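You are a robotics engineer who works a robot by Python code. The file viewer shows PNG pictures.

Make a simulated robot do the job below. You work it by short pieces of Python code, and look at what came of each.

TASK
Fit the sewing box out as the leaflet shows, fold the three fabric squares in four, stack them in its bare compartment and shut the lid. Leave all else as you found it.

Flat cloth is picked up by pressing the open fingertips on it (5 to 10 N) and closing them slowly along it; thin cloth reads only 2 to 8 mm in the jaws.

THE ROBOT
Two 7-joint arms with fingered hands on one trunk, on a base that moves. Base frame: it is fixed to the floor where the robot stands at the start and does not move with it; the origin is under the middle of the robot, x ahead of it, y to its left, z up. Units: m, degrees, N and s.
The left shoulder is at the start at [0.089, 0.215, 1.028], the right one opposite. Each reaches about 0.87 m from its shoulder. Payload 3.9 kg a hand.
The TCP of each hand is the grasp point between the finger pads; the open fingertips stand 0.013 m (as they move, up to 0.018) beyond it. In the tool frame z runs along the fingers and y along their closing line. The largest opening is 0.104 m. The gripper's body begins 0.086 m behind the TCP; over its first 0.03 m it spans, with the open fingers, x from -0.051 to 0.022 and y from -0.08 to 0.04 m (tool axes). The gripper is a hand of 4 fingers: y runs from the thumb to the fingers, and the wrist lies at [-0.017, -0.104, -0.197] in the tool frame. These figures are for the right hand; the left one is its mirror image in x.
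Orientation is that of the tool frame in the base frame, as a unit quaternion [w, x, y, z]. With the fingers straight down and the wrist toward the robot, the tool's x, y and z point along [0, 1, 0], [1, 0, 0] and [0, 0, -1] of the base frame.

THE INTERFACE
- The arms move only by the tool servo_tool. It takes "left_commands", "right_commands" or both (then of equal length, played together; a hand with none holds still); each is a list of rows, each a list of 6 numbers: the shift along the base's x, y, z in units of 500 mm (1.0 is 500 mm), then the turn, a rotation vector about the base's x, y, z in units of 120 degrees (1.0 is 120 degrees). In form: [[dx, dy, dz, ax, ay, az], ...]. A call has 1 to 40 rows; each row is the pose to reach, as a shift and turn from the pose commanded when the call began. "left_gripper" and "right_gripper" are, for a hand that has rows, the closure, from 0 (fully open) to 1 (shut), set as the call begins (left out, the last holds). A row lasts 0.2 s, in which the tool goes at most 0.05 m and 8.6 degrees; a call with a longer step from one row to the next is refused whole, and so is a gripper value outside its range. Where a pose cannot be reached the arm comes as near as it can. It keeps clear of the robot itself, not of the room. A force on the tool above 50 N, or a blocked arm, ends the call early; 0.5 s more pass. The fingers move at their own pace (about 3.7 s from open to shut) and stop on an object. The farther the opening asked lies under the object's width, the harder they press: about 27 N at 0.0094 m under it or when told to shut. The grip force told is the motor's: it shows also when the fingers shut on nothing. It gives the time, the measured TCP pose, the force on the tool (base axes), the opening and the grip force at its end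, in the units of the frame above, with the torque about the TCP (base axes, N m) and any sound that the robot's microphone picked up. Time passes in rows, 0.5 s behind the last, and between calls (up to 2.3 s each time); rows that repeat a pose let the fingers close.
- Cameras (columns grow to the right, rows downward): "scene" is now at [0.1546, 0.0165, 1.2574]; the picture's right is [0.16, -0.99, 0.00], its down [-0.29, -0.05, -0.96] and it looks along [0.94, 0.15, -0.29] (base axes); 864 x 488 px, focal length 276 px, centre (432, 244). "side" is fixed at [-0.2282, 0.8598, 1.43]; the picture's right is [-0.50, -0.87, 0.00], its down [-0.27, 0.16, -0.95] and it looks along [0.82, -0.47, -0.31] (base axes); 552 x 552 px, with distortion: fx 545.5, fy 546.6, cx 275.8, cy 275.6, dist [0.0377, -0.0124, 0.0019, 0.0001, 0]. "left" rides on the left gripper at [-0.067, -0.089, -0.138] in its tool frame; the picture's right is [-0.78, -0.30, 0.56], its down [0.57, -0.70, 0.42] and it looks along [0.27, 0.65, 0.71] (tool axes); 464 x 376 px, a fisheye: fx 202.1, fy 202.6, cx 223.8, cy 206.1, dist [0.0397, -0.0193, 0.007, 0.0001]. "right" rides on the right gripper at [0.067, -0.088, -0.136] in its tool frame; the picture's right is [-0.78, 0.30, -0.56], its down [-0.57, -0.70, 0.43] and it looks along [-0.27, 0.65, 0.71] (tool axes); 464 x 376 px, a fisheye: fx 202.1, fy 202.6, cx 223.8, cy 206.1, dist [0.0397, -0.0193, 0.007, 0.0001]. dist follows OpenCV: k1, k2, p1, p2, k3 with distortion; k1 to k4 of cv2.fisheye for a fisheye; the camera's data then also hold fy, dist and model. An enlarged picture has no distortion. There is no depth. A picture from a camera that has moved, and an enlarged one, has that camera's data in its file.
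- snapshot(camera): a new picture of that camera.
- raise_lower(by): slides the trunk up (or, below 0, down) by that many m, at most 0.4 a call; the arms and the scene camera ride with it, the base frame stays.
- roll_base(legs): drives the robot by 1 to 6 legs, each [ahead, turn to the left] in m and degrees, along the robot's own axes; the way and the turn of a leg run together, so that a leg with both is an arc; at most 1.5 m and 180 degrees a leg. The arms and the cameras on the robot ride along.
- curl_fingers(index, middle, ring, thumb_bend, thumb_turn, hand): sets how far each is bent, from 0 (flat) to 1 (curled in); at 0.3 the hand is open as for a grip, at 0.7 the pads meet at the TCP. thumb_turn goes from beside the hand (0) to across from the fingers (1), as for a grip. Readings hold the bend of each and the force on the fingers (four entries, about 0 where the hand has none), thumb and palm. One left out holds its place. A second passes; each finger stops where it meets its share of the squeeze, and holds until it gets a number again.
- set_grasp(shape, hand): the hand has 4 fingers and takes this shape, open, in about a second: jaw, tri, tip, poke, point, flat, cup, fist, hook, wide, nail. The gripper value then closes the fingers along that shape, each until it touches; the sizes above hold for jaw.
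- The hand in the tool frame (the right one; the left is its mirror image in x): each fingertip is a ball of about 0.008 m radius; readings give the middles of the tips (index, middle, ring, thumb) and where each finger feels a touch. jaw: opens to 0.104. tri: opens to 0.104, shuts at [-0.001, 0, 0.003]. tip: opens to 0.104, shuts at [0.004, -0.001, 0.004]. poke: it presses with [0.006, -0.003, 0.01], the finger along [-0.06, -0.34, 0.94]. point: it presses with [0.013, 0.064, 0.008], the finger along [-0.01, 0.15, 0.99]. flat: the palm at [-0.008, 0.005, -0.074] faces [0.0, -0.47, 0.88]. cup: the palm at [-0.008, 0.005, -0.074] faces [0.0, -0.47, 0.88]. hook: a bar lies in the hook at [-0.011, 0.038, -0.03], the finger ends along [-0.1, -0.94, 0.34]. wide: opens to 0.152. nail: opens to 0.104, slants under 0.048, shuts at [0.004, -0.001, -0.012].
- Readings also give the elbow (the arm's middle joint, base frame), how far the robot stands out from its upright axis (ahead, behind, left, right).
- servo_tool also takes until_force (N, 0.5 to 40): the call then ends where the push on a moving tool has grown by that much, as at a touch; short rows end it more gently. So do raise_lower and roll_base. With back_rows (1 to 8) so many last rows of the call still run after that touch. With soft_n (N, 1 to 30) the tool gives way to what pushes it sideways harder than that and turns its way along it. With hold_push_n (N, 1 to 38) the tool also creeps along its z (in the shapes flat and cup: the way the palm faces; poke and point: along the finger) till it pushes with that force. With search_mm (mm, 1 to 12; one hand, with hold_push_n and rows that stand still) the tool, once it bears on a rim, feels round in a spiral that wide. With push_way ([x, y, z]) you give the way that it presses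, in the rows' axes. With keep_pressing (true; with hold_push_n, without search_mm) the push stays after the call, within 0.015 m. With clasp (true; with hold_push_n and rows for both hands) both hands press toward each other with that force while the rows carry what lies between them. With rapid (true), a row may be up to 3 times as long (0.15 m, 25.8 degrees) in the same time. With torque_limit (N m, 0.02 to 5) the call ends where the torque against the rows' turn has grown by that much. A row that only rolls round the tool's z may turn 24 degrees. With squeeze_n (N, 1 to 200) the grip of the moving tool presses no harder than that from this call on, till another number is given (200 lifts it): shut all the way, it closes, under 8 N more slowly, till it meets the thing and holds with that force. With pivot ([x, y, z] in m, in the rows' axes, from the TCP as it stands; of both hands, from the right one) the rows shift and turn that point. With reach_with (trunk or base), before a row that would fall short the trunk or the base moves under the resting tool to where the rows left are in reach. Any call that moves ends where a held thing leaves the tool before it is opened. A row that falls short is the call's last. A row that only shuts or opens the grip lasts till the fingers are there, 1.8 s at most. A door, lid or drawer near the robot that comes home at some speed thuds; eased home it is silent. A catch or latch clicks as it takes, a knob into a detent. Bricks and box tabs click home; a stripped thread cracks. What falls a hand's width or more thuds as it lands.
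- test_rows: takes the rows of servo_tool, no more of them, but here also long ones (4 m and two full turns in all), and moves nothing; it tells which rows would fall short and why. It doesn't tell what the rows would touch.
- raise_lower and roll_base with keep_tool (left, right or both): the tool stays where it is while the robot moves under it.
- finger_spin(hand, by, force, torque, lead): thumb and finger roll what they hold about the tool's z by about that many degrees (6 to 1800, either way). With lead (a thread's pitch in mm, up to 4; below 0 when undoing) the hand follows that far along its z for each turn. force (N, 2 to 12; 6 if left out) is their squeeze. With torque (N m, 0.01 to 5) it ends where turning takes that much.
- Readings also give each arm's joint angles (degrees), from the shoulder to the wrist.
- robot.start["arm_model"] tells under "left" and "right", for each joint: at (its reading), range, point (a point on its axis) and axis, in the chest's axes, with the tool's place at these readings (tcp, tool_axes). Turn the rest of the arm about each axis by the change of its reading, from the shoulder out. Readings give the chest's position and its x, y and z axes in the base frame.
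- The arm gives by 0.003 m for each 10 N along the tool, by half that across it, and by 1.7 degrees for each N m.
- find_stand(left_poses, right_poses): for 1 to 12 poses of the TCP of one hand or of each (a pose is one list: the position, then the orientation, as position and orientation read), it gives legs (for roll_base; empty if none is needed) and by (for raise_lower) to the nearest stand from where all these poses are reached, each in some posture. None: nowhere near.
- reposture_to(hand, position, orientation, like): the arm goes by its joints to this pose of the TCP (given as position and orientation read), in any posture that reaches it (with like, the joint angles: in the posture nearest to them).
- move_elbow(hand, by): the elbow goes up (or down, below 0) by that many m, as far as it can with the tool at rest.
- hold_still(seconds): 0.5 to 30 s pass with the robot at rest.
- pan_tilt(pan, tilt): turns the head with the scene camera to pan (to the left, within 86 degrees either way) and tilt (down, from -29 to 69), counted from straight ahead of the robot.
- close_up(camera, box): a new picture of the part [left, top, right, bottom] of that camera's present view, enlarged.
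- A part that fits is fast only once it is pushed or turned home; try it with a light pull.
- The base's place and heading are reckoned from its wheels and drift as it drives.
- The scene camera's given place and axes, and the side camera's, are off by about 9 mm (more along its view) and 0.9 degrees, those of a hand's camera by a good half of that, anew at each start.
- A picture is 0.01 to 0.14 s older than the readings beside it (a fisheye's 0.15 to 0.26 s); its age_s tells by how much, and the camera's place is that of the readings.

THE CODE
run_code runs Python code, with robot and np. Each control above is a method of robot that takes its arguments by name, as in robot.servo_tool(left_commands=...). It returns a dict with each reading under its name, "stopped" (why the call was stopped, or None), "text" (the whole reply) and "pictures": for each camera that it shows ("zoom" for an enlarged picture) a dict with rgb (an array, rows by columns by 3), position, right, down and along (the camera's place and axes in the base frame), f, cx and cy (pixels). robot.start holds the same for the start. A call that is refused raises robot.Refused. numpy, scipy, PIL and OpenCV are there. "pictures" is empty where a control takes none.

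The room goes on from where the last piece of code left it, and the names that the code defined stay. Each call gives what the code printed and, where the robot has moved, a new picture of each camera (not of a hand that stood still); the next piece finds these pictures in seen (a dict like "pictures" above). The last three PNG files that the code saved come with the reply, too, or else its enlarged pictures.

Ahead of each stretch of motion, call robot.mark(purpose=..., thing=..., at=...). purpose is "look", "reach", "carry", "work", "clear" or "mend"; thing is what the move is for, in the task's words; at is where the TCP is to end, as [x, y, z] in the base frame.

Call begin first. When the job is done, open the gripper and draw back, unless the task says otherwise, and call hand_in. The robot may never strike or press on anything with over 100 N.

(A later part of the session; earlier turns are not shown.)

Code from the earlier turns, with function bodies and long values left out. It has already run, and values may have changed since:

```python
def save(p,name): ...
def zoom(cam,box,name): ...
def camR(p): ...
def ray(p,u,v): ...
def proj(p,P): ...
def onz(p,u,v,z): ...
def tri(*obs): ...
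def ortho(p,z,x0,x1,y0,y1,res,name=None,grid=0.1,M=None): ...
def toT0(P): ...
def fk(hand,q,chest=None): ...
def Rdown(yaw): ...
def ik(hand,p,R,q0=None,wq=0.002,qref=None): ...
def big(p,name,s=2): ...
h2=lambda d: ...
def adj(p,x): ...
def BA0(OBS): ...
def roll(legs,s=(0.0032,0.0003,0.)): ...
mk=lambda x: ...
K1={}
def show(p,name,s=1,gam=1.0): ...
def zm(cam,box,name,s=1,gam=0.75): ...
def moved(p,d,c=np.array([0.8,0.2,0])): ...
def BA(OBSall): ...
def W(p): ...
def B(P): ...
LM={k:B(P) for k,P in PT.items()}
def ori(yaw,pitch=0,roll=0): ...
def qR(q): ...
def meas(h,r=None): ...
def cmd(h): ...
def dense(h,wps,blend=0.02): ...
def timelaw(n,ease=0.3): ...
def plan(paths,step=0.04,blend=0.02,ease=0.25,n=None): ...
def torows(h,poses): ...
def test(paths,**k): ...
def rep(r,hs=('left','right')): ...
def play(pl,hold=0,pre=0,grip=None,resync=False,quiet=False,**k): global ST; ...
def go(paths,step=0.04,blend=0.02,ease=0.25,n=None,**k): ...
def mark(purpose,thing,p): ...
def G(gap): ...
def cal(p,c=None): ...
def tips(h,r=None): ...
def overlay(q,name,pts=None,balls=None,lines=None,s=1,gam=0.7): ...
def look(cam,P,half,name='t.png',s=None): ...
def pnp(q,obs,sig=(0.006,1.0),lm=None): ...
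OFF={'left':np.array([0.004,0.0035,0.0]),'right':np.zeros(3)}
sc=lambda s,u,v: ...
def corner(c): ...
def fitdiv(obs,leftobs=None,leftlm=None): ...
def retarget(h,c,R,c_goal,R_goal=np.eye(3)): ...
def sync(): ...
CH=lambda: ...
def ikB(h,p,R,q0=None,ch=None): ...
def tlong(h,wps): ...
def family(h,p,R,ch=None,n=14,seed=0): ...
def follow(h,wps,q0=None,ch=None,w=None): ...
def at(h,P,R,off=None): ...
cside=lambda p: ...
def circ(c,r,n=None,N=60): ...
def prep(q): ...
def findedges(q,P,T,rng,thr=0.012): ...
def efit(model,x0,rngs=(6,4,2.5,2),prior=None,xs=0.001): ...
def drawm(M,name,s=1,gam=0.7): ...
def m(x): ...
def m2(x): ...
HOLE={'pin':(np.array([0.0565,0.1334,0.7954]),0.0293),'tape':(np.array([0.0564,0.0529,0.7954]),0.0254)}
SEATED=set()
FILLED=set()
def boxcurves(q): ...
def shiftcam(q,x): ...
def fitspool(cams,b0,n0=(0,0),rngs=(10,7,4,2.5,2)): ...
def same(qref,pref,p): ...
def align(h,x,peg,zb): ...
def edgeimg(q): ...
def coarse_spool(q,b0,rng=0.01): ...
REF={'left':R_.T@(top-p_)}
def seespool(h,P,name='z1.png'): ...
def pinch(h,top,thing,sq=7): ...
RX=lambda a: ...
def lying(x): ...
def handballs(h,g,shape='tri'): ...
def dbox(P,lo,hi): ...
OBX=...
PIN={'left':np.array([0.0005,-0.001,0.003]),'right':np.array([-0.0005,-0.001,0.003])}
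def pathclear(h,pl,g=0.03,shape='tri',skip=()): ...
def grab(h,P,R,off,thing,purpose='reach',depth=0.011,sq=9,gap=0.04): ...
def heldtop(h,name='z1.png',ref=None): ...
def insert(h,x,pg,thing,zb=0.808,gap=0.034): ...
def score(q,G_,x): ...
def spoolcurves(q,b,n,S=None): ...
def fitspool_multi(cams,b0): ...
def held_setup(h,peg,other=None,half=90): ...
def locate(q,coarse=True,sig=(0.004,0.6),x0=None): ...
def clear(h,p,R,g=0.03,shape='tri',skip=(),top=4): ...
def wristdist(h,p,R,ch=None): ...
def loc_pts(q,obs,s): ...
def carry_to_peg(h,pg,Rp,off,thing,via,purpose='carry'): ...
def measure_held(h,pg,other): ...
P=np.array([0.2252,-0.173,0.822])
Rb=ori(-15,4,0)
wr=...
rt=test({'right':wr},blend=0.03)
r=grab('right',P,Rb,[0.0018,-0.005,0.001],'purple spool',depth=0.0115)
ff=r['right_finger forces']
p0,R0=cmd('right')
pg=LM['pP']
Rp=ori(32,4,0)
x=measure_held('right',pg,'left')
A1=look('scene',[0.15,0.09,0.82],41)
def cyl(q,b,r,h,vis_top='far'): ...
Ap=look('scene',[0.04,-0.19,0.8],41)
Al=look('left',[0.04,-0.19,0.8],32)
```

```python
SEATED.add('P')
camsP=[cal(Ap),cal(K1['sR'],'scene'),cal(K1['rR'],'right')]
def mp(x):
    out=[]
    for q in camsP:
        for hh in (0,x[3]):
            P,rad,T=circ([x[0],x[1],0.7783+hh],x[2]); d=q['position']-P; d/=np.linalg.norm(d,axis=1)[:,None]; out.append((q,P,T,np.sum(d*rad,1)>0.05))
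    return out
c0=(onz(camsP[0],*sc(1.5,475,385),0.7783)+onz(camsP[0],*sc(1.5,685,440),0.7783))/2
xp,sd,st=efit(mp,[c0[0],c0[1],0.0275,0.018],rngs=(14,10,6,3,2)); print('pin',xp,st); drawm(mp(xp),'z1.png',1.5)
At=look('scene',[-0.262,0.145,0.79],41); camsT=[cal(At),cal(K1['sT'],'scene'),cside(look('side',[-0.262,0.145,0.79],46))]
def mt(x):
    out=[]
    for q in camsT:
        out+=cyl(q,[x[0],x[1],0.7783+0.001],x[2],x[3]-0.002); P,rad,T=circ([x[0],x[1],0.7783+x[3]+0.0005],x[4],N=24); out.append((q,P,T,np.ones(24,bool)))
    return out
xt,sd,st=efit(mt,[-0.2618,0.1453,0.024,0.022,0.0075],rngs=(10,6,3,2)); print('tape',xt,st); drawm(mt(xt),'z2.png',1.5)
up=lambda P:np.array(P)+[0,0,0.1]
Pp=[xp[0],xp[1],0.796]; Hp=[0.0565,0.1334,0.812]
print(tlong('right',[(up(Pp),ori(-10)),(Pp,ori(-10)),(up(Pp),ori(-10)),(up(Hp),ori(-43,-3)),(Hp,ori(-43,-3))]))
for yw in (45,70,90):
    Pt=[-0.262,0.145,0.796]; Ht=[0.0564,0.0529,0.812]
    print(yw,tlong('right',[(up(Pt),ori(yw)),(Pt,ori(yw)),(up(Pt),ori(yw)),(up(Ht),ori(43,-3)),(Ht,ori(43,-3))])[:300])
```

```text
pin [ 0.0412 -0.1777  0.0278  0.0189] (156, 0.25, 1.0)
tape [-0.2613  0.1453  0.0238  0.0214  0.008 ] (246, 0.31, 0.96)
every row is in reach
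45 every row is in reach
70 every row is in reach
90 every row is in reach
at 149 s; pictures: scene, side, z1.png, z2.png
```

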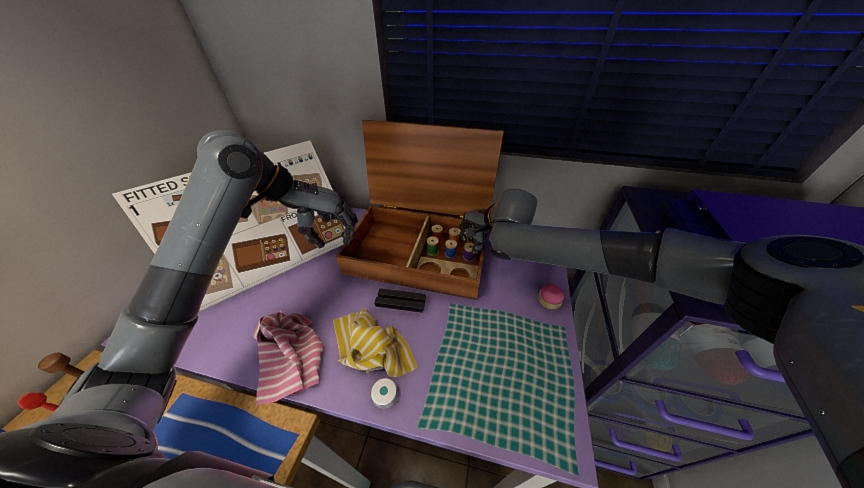

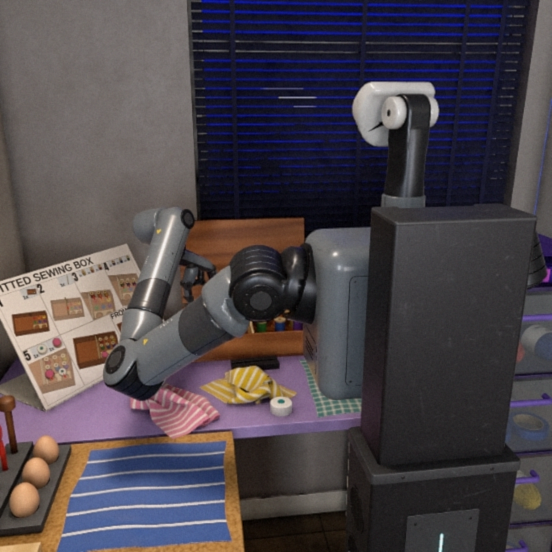

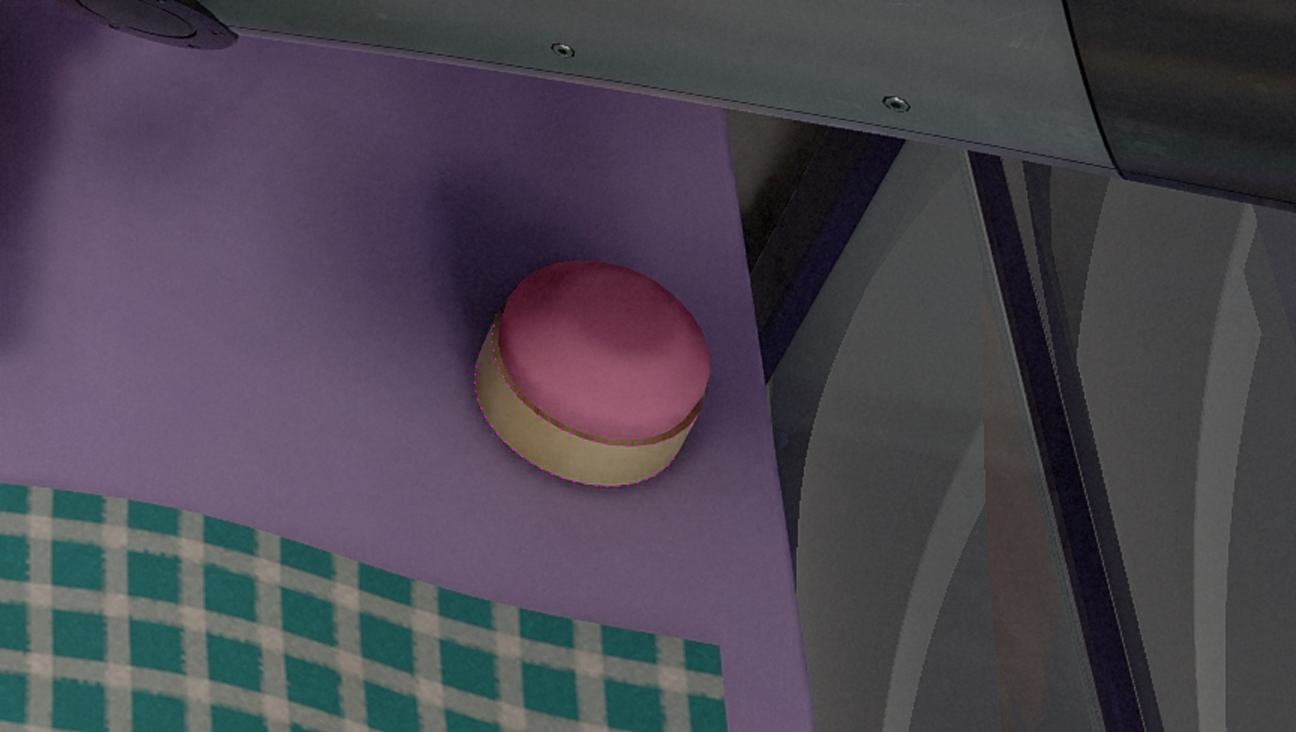

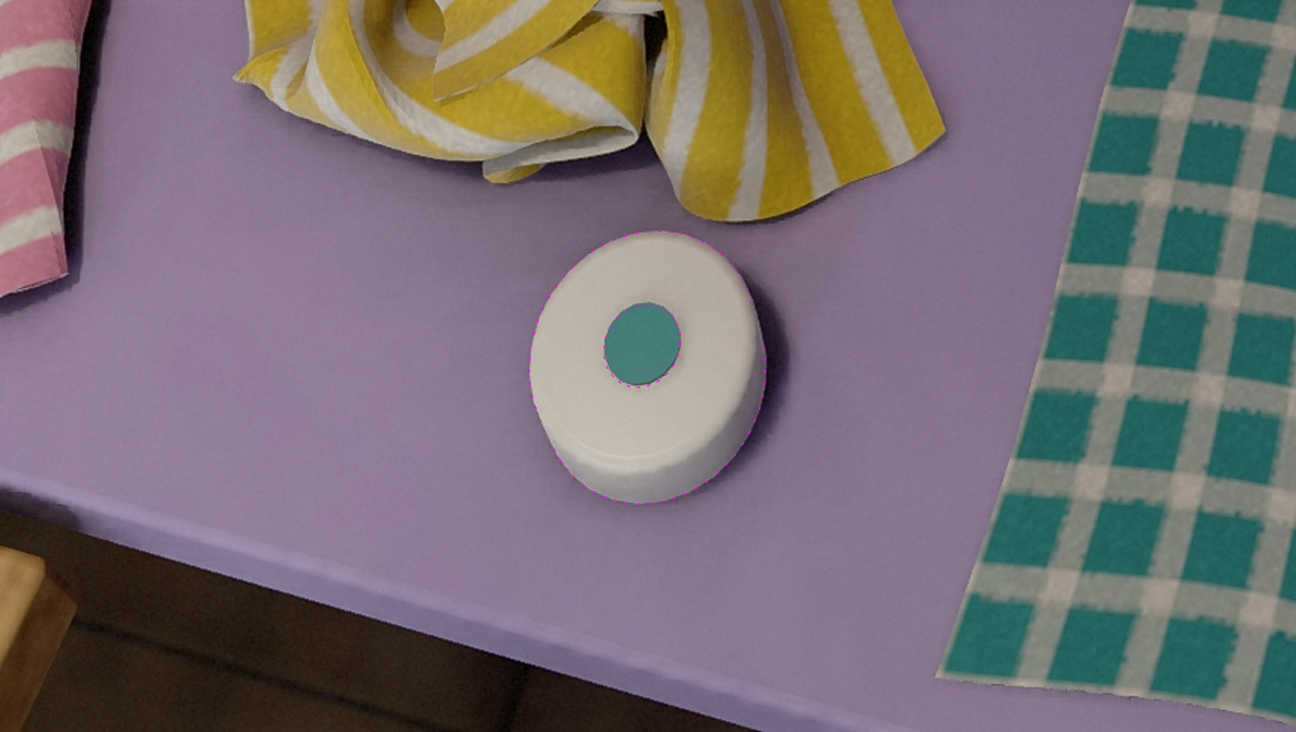

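```python
OBX.pop('pin',None)
Pp=np.array([0.0412,-0.1777,0.7928]); Rb=ori(-8,-2,0); p0,R0=cmd('right'); OFF['right']=np.array([0.002,-0.004,0.0005])
wr=[(p0+[0,0,0.065],R0),at('right',Pp+[0.01,0.03,0.115],Rb),at('right',Pp+[0,0,0.04],Rb)]
wl=[([-0.11,0.42,0.98],ori(-62,0,5))]
pl=plan({'left':wl,'right':wr},blend=0.03); pathclear('right',pl['right'],0.07); pathclear('left',pl['left'],0.04)
rt=test({'left':wl,'right':wr},blend=0.03)
if 'every row' in rt['text']:
    mark('reach','pincushion',wr[-1][0]); r=go({'left':wl,'right':wr},blend=0.03,grip={'right':G(0.072)})
    A2=look('right',Pp+[0,0,0.01],60); q=cal(A2)
    def mp1(x,cams):
        out=[]
        for q in cams:
            n=np.array([x[3],x[4],1.]) if len(x)>3 else np.array([0,0,1.])
            for hh in (0,0.0189):
                P,rad,T=circ(x[:3]+hh*n/np.linalg.norm(n),0.0278,n); d=q['position']-P; d/=np.linalg.norm(d,axis=1)[:,None]; out.append((q,P,T,np.sum(d*rad,1)>0.02))
        return out
    xq,sd,st=efit(lambda x:mp1(x,[q]),np.array([0.039,-0.176,0.7785]),rngs=(12,8,5,3,2),prior=lambda x:[(x[2]-0.7785)/0.001]); print(xq,sd*1000,st); drawm(mp1(xq,[q]),'z1.png',1.5)
    A1=look('scene',Pp,41); overlay(cal(A1),'z2.png',{},tips('right'),s=1,gam=.6)
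```

```text
{'rwall': (2, 0, 0), 'back': (31, 17, 0), 'lid': (35, 18, 0), 'table': (44, 13, 11), 'floor': (52, 0, 0), 'front': (74, 1, 1)}
{'front': (116, 16, 0), 'lwall': (129, 16, 2), 'div': (158, 14, 0), 'leaflet': (168, 20, 11), 'holder': (171, 13, 0), 'floor': (182, 16, 3)}
12 rows: every row is in reach
left fingertips at the last pose, as now bent (base frame): [[0.916, 0.501, 0.976], [0.936, 0.503, 0.979], [0.946, 0.536, 1.037], [0.919, 0.553, 0.979]]
right fingertips at the last pose, as now bent (base frame): [[0.865, -0.084, 0.831], [0.854, -0.1, 0.831], [0.819, -0.102, 0.891], [0.817, -0.066, 0.834]]
t 151.6 stopped None chest [-0.55   -0.0098  1.1511]
  left p [-0.1099  0.4196  0.9805] yaw -61.7 z [ 0.074  0.039 -0.996] off [ 0.1 -0.4  0.5] F [-0.1 -0.4 -0.1] gap 0.0354 grip 0.1 ff [0.0, 0.0, 0.0, 0.1, 0.1, 0.0] 
    q [0.2, 55.8, 29.8, 115.0, 92.7, -100.1, -45.4] elbow [-0.46  0.46  1.  ]
  right p [ 0.0397 -0.1733  0.8353] yaw -7.9 z [-0.033  0.    -0.999] off [-0.7  0.1  0. ] F [-0.2  0.3  0.3] gap 0.0713 grip 0.0 ff [0.1, 0.0, 0.0, 0.0, 0.0, 0.0] 
    q [72.6, 67.3, -95.4, 115.8, 38.4, -59.2, 94.7] elbow [-0.26 -0.44  1.16]
  >> left joints allow a turn about the tool's z of: [150.0, -190.0]
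  >> right joints allow a turn about the tool's z of: [110.0, -50.0]
[ 0.0386 -0.1771  0.7804] [0.28   0.2748 0.9355] (46, 0.2, 0.98)
at 152 s; pictures: scene, right, left, side, z1.png, z2.png
```

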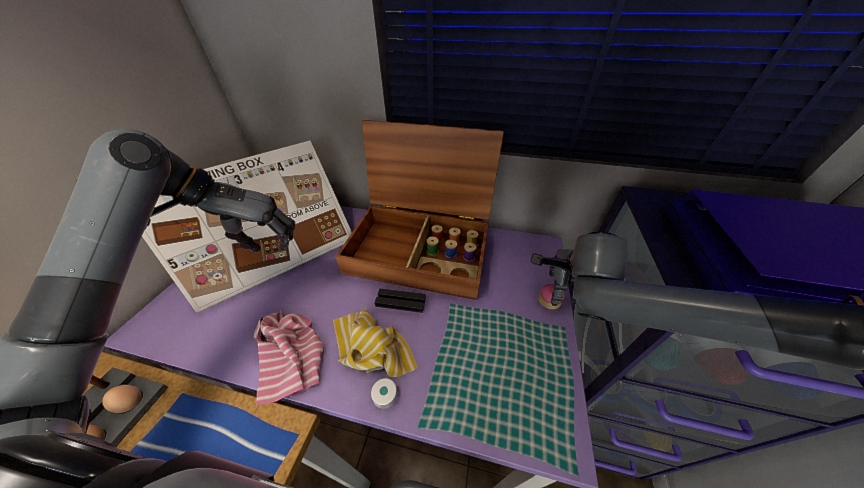

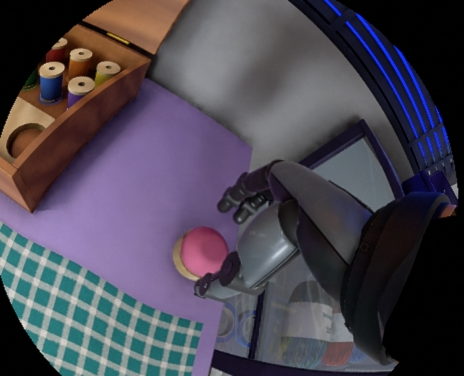

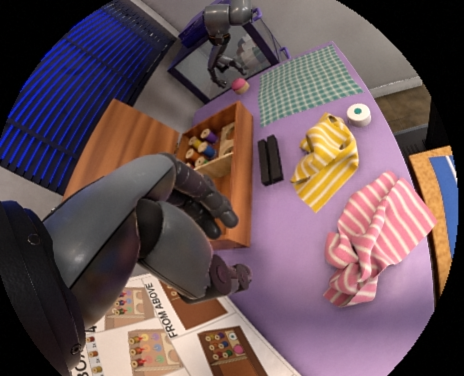

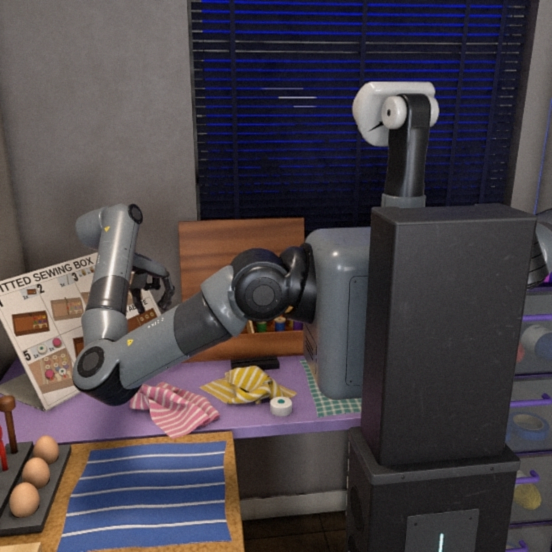

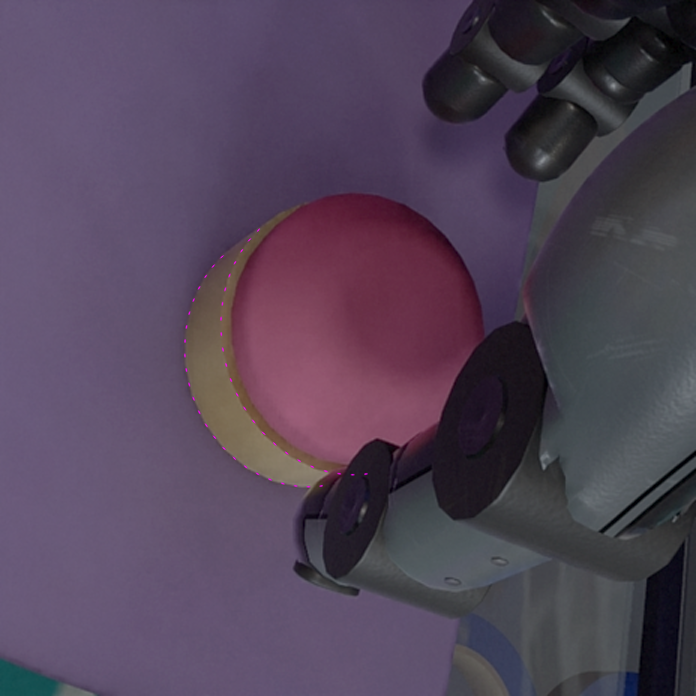

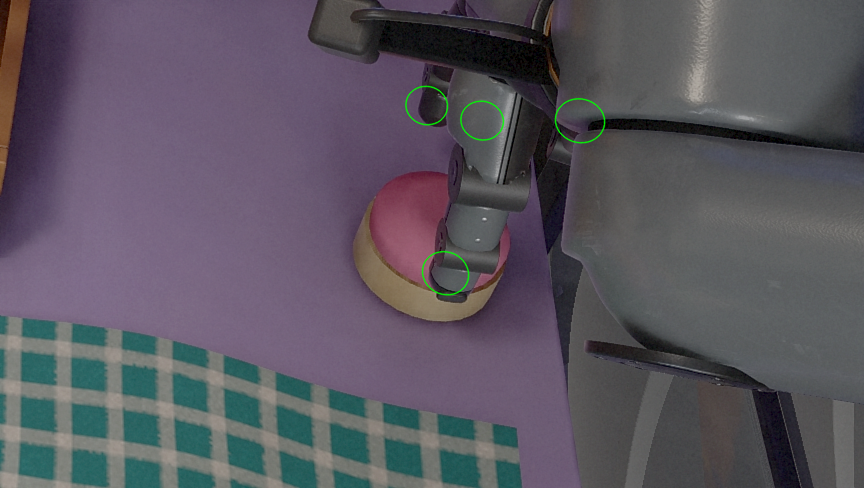

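```python
OFF['right']=np.array([0.002,-0.0037,-0.0005])
r=grab('right',Pp,Rb,OFF['right'],'pincushion',depth=0.0,sq=9,gap=0.067)
A2=look('right',Pp+[0,0,0.01],60); q=cal(A2)
xq,sd,st=efit(lambda x:mp1(x,[q]),np.array([0.0386,-0.1771,0.7795]),rngs=(12,8,5,3,2),prior=lambda x:[(x[2]-0.7795)/0.001]); print(xq,sd*1000,st); drawm(mp1(xq,[q]),'z1.png',1.5)
p,R=meas('right'); REFP=R.T@(xq-p); print(REFP)
```

```text
t 154.9 stopped None chest [-0.5501 -0.0097  1.1527]
  right p [ 0.0407 -0.1736  0.7972] yaw -8.0 z [-0.033  0.    -0.999] off [-0.1  0.1  1. ] F [-0.2  0.1  0.5] gap 0.0482 grip 9.6 ff [4.0, 4.4, 0.0, 0.1, 8.3, 0.1] 
    q [69.5, 64.0, -97.6, 111.4, 33.5, -56.5, 97.6] elbow [-0.25 -0.43  1.14]
  >> left_mean force: [-0.18, -0.26, -0.06]
  >> right_mean force: [-0.1, 0.19, 0.31]
  >> right_touch: [[0.0085, 0.0265, 0.0051], [-0.0089, 0.0257, 0.0037], -, [-0.0004, -0.0268, 0.0033]]
  >> right joints allow a turn about the tool's z of: [110.0, -50.0]
[[0.0099, 0.033, 0.0041], [-0.0106, 0.0321, 0.0041], [-0.0301, -0.007, -0.0617], [-0.0004, -0.0335, 0.0033]]
[ 0.0407 -0.1793  0.7794] [0.296  0.2409 0.5886] (23, 0.57, 0.65)
[-0.0055  0.0014  0.0178]
at 155 s; pictures: scene, right, side, z1.png
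```

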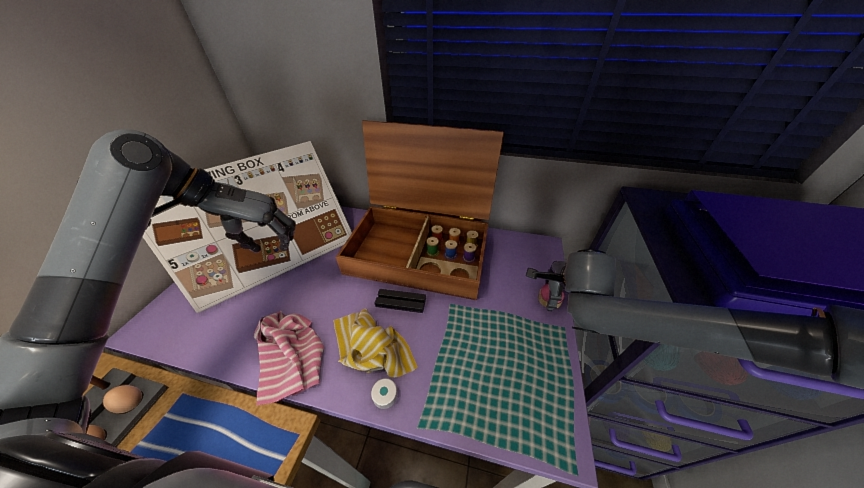

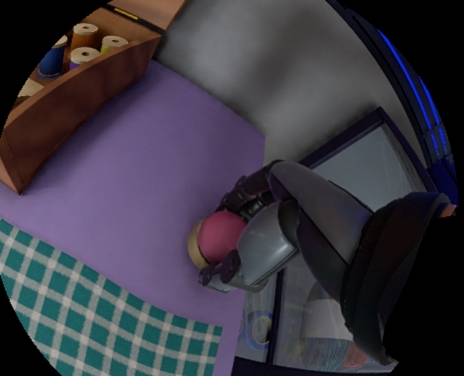

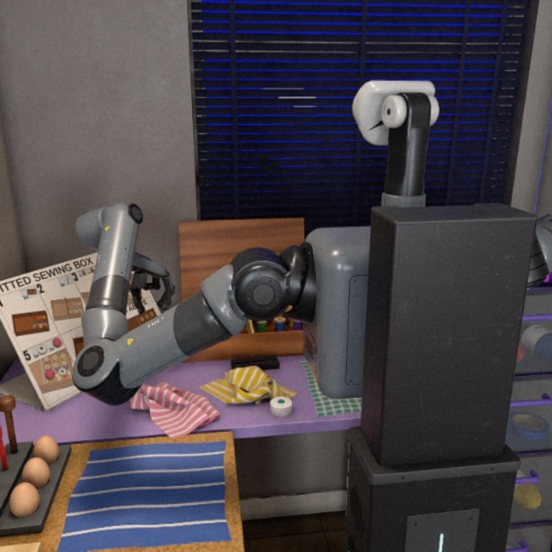

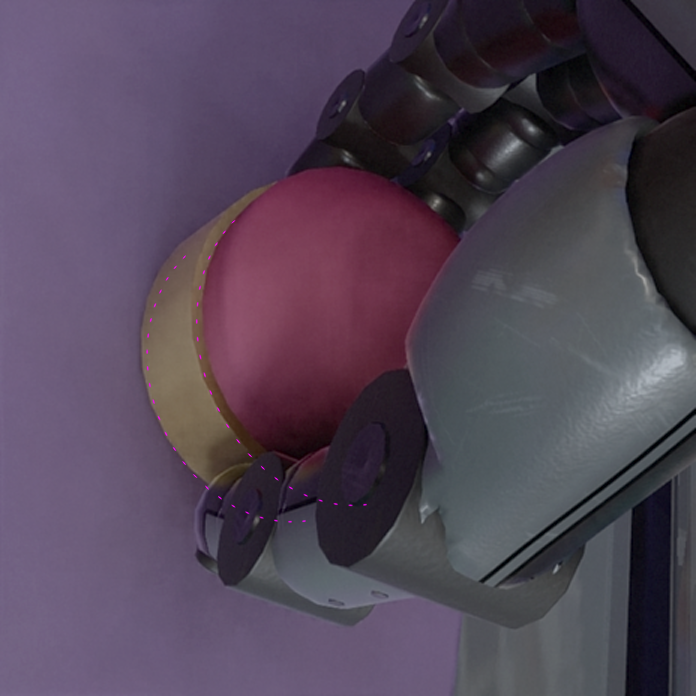

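```python
p0,R0=cmd('right'); Rp=ori(-43,-2,0); Hc=HOLE['pin'][0]; off=[0.004,-0.004,-0.0005]
wp=[(p0+[0,0,0.10],R0),at('right',[Hc[0],Hc[1]-0.02,0.895],Rp,off),at('right',[Hc[0]+0.001,Hc[1]-0.001,0.848],Rp,off)]
pathclear('right',plan({'right':wp},blend=0.03)['right'],0.052); rt=test({'right':wp},blend=0.03,step=0.036); assert 'every row' in rt['text']
mark('carry','pincushion',wp[-1][0]); r=go({'right':wp},blend=0.03,step=0.036)
A1=look('scene',[0.07,0.11,0.82],41); overlay(cal(A1),'z2.png',s=1.5,gam=.6)
A2=look('right',[0.07,0.11,0.82],80); overlay(cal(A2),'z1.png',s=2,gam=.6)
A3=look('left',[0.07,0.12,0.83],32); overlay(cal(A3),'z3.png',s=1.5,gam=.6)
```

```text
{'div': (9, 0, 13), 'front': (12, 1, 13), 'table': (13, 13, 0), 'rwall': (37, 16, 8), 'floor': (52, 13, 13), 'drawers': (87, 11, 0)}
16 rows: every row is in reach
right fingertips at the last pose, as now bent (base frame): [[0.991, 0.177, 0.847], [0.971, 0.169, 0.847], [0.939, 0.194, 0.914], [0.953, 0.234, 0.85]]
t 158.4 stopped None chest [-0.5498 -0.0093  1.1507]
  right p [0.0546 0.1363 0.852 ] yaw -43.1 z [-0.026  0.024 -0.999] off [-0.1  0.2  0.5] F [-0.3  0.2 -0.2] gap 0.0482 grip 9.2 ff [4.1, 4.3, 0.0, 0.0, 8.5, 0.0] 
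    q [87.2, -0.6, -89.8, 57.7, 61.4, -91.2, 123.1] elbow [-0.19 -0.11  1.12]
  >> right_touch: [[0.0076, 0.0269, 0.004], [-0.0092, 0.0255, 0.0038], -, [-0.0009, -0.0275, 0.0033]]
  >> right joints allow a turn about the tool's z of: [10.0, -100.0]
at 158 s; pictures: scene, right, side, z2.png, z1.png, z3.png
```

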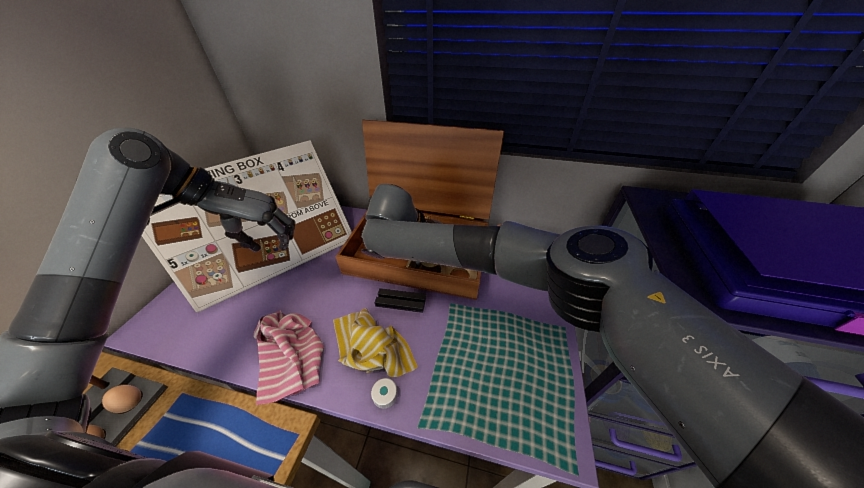

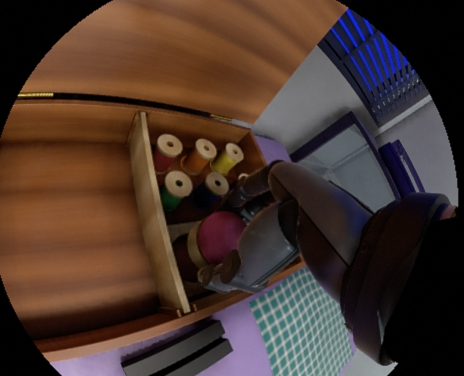

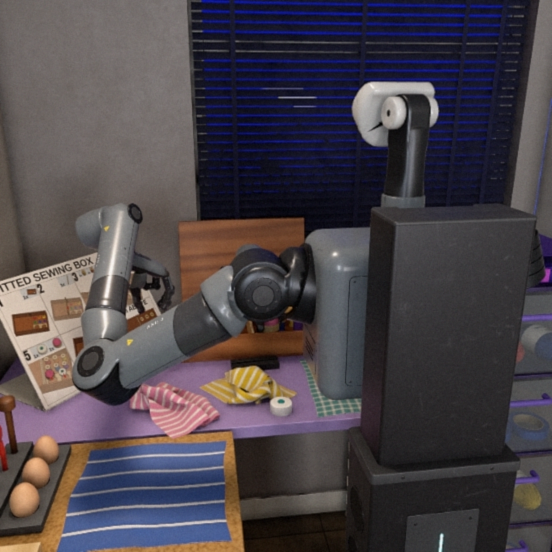

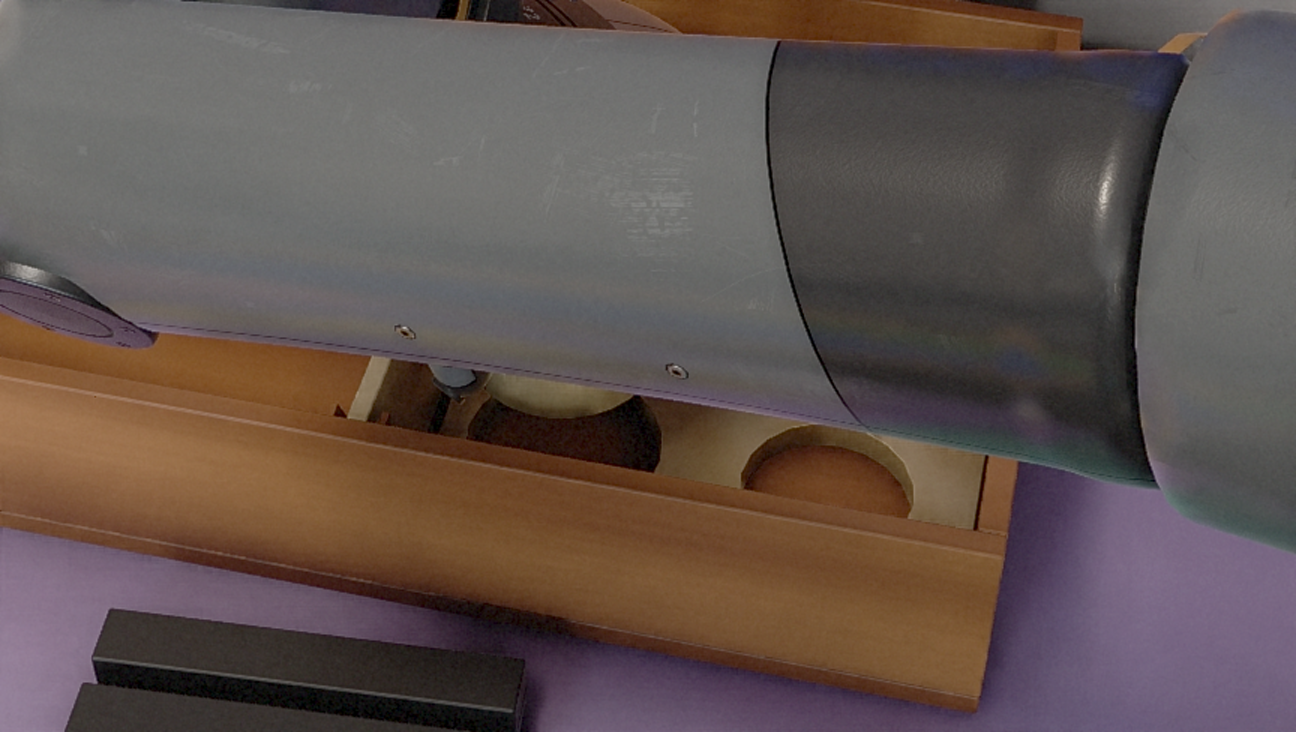

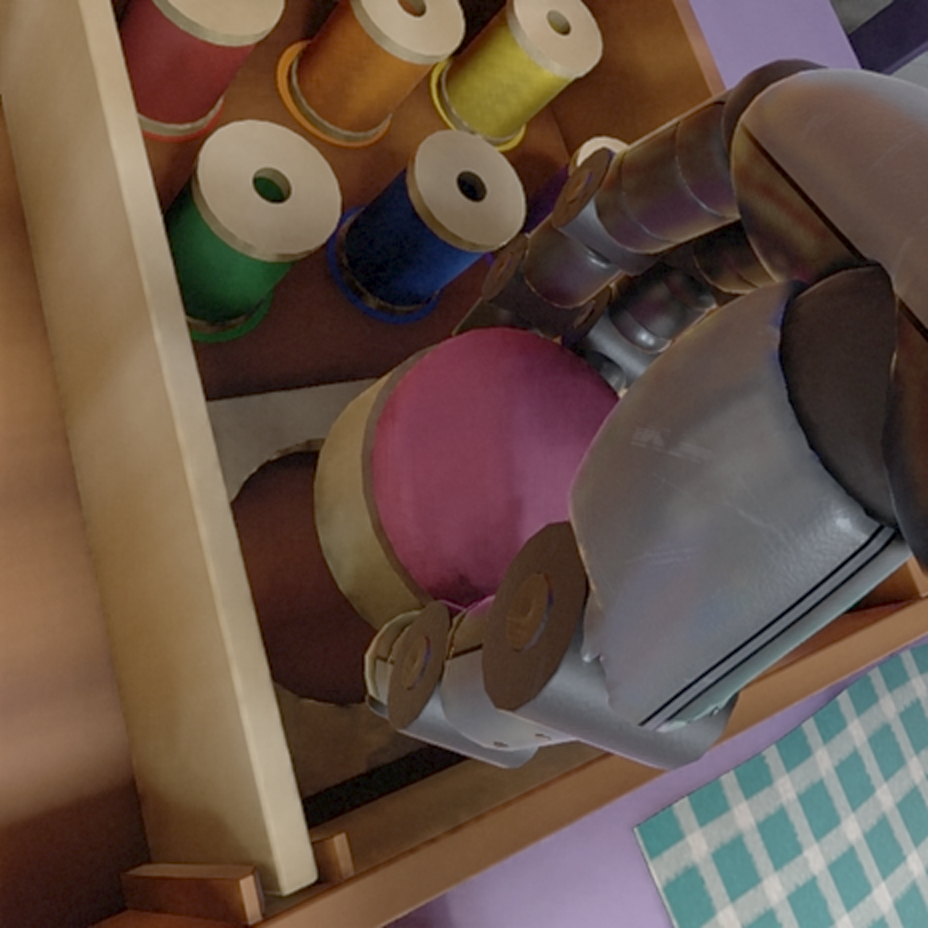

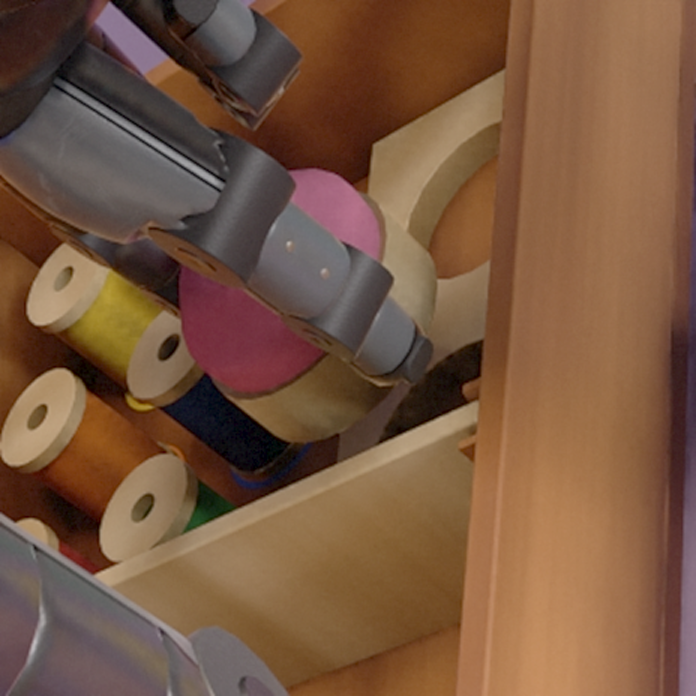

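```python
def boxcurves(q):
    out=[]
    for k in 'ROYGBP': out+=spoolcurves(q,np.r_[LM['d'+k][:2],0.7856],np.array([0,0,1.]))[:3]
    for k,(c,r) in HOLE.items():
        if k not in FILLED: P,rad,T=circ(c,r); out.append((q,P,T,np.ones(len(P),bool)))
    # upper edges of the divider and the front wall
    for a,b in [([0.015,0.1831,0.8448],[0.215,0.1831,0.8448]),([0.015,0.1771,0.8448],[0.215,0.1771,0.8448])]:
        P=np.linspace(a,b,30); out.append((q,P,np.tile((P[1]-P[0])/np.linalg.norm(P[1]-P[0]),(30,1)),np.ones(30,bool)))
    return out
AW=look('right',[0.11,0.11,0.82],100); qW=locate(cal(AW),x0=[0.004,-0.002,0]); qR2=same(qW,AW,A2)
qL2=locate(cal(A3),x0=[0.002,0.002,-0.003]); qS=cal(A1)
p,R=meas('right'); b0=p+R@PIN['right']+np.array(off)-[0,0,0.0145]; print(b0)
xq,sd,st=efit(lambda x:mp1(x,[qR2,qL2,qS]),np.r_[b0,0.001,0.001],rngs=(12,8,5,3,2),prior=lambda x:x[3:]/0.03); print(xq[:3],np.degrees(xq[3:]),sd*1000,st,'to hole',(xq[:3]-Hc)*1000)
for i,q in enumerate([qR2,qS,qL2]): drawm(mp1(xq,[q])+boxcurves(q),f'z{i+1}.png',2 if i!=1 else 1.2,gam=.6)
```

```text
cam shift [ 1.6 -2.7  1.9] [ 0.27 -0.42  0.38] (578, 0.27, 0.92)
cam shift [ 1.  -1.6 -8.6] [0.23 0.03 0.2 ] (409, 0.28, 0.92)
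[0.0574 0.1326 0.834 ]
[0.0578 0.1318 0.8373] [-3.1997 -0.7928] [0.1371 0.1347 0.1855 6.0403 5.1899] (97, 0.46, 0.88) to hole [ 1.3333 -1.558  41.9153]
at 158 s; pictures: z1.png, z2.png, z3.png
```

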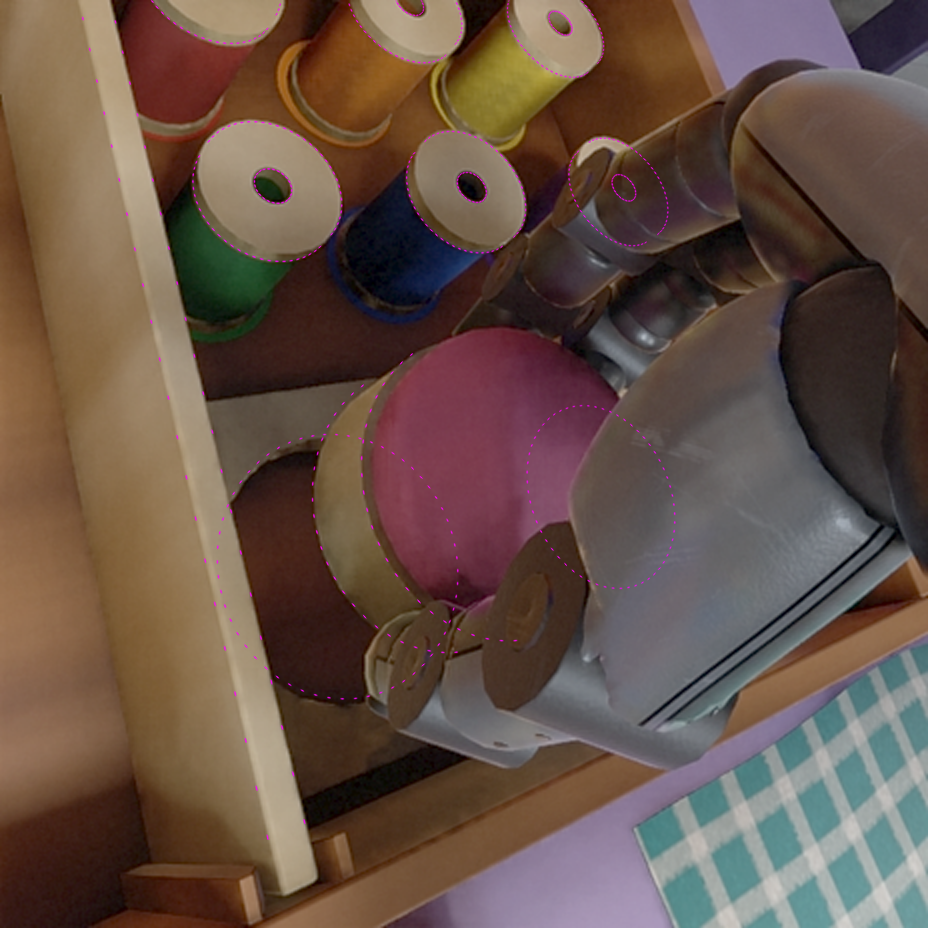

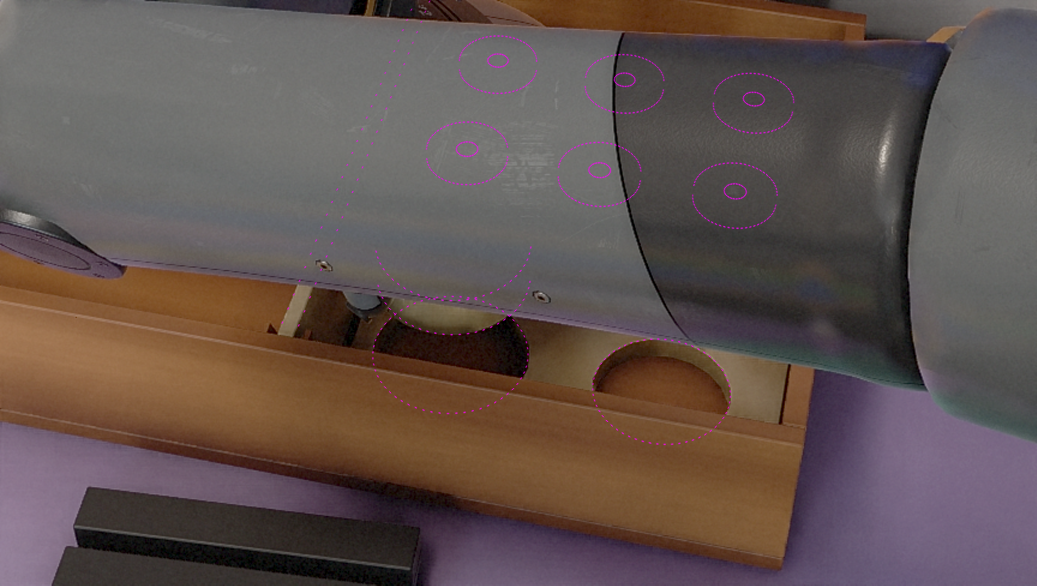

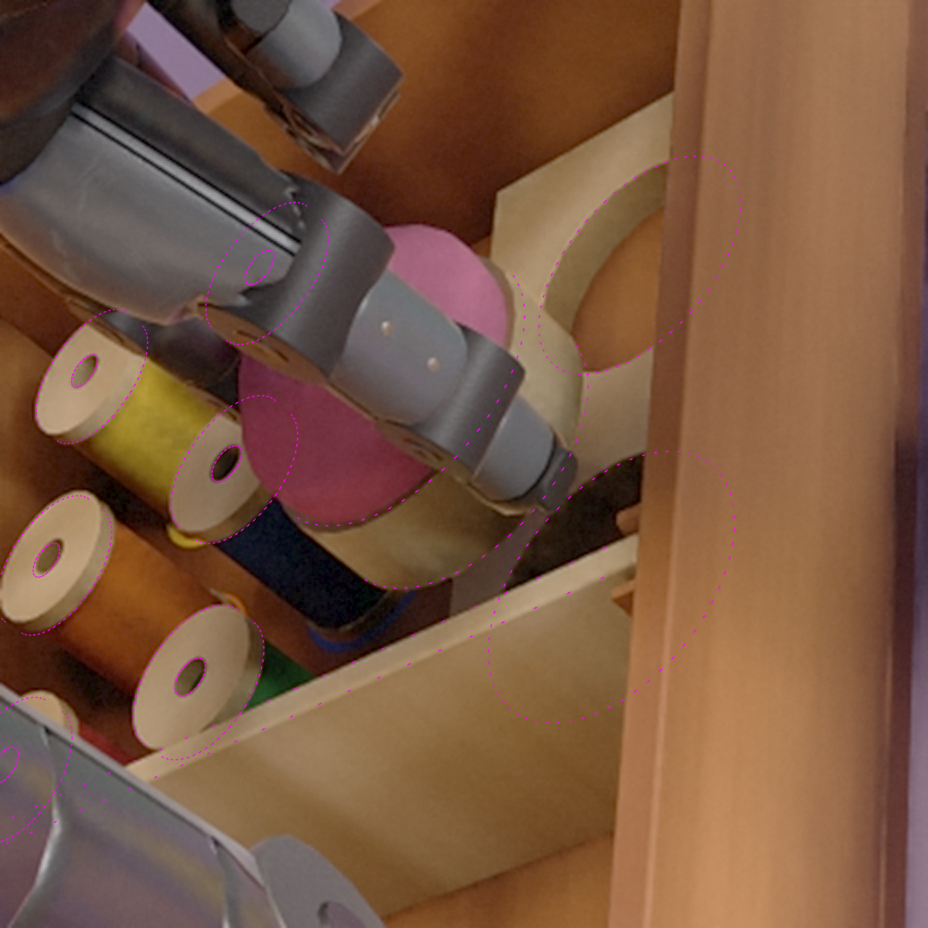

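```python
p0,R0=cmd('right'); d=np.array([-0.001,0.0012,-0.037]); mark('carry','pincushion',p0+d)
r=play({'right':[(p0+d*[min(1,3*t),min(1,3*t),t],R0) for t in (.1,.25,.4,.55,.7,.85,1)]},until_force=2.5)
A1=look('scene',[0.07,0.11,0.82],41); overlay(cal(A1),'z2.png',s=1.2,gam=.6)
A2=look('right',[0.057,0.135,0.81],65); overlay(cal(A2),'z1.png',s=2,gam=.5)
A3=look('left',[0.07,0.12,0.83],32); overlay(cal(A3),'z3.png',s=1.5,gam=.6)
```

```text
t 160.3 stopped None chest [-0.5497 -0.0094  1.1507]
  right p [0.0538 0.1377 0.8143] yaw -43.1 z [-0.024  0.025 -0.999] off [ 0.1  0.5 -0.2] F [-0.2  0.2 -0.1] gap 0.0482 grip 8.9 ff [4.0, 4.3, 0.0, 0.0, 8.3, 0.1] 
    q [83.8, -4.1, -92.2, 52.3, 59.5, -87.9, 123.0] elbow [-0.2 -0.1  1.1]
  >> right_touch: [[0.0082, 0.0259, 0.0047], [-0.009, 0.0266, 0.0042], -, [-0.0001, -0.0269, 0.0027]]
  >> right joints allow a turn about the tool's z of: [10.0, -100.0]
at 160 s; pictures: scene, right, side, z2.png, z1.png, z3.png
```

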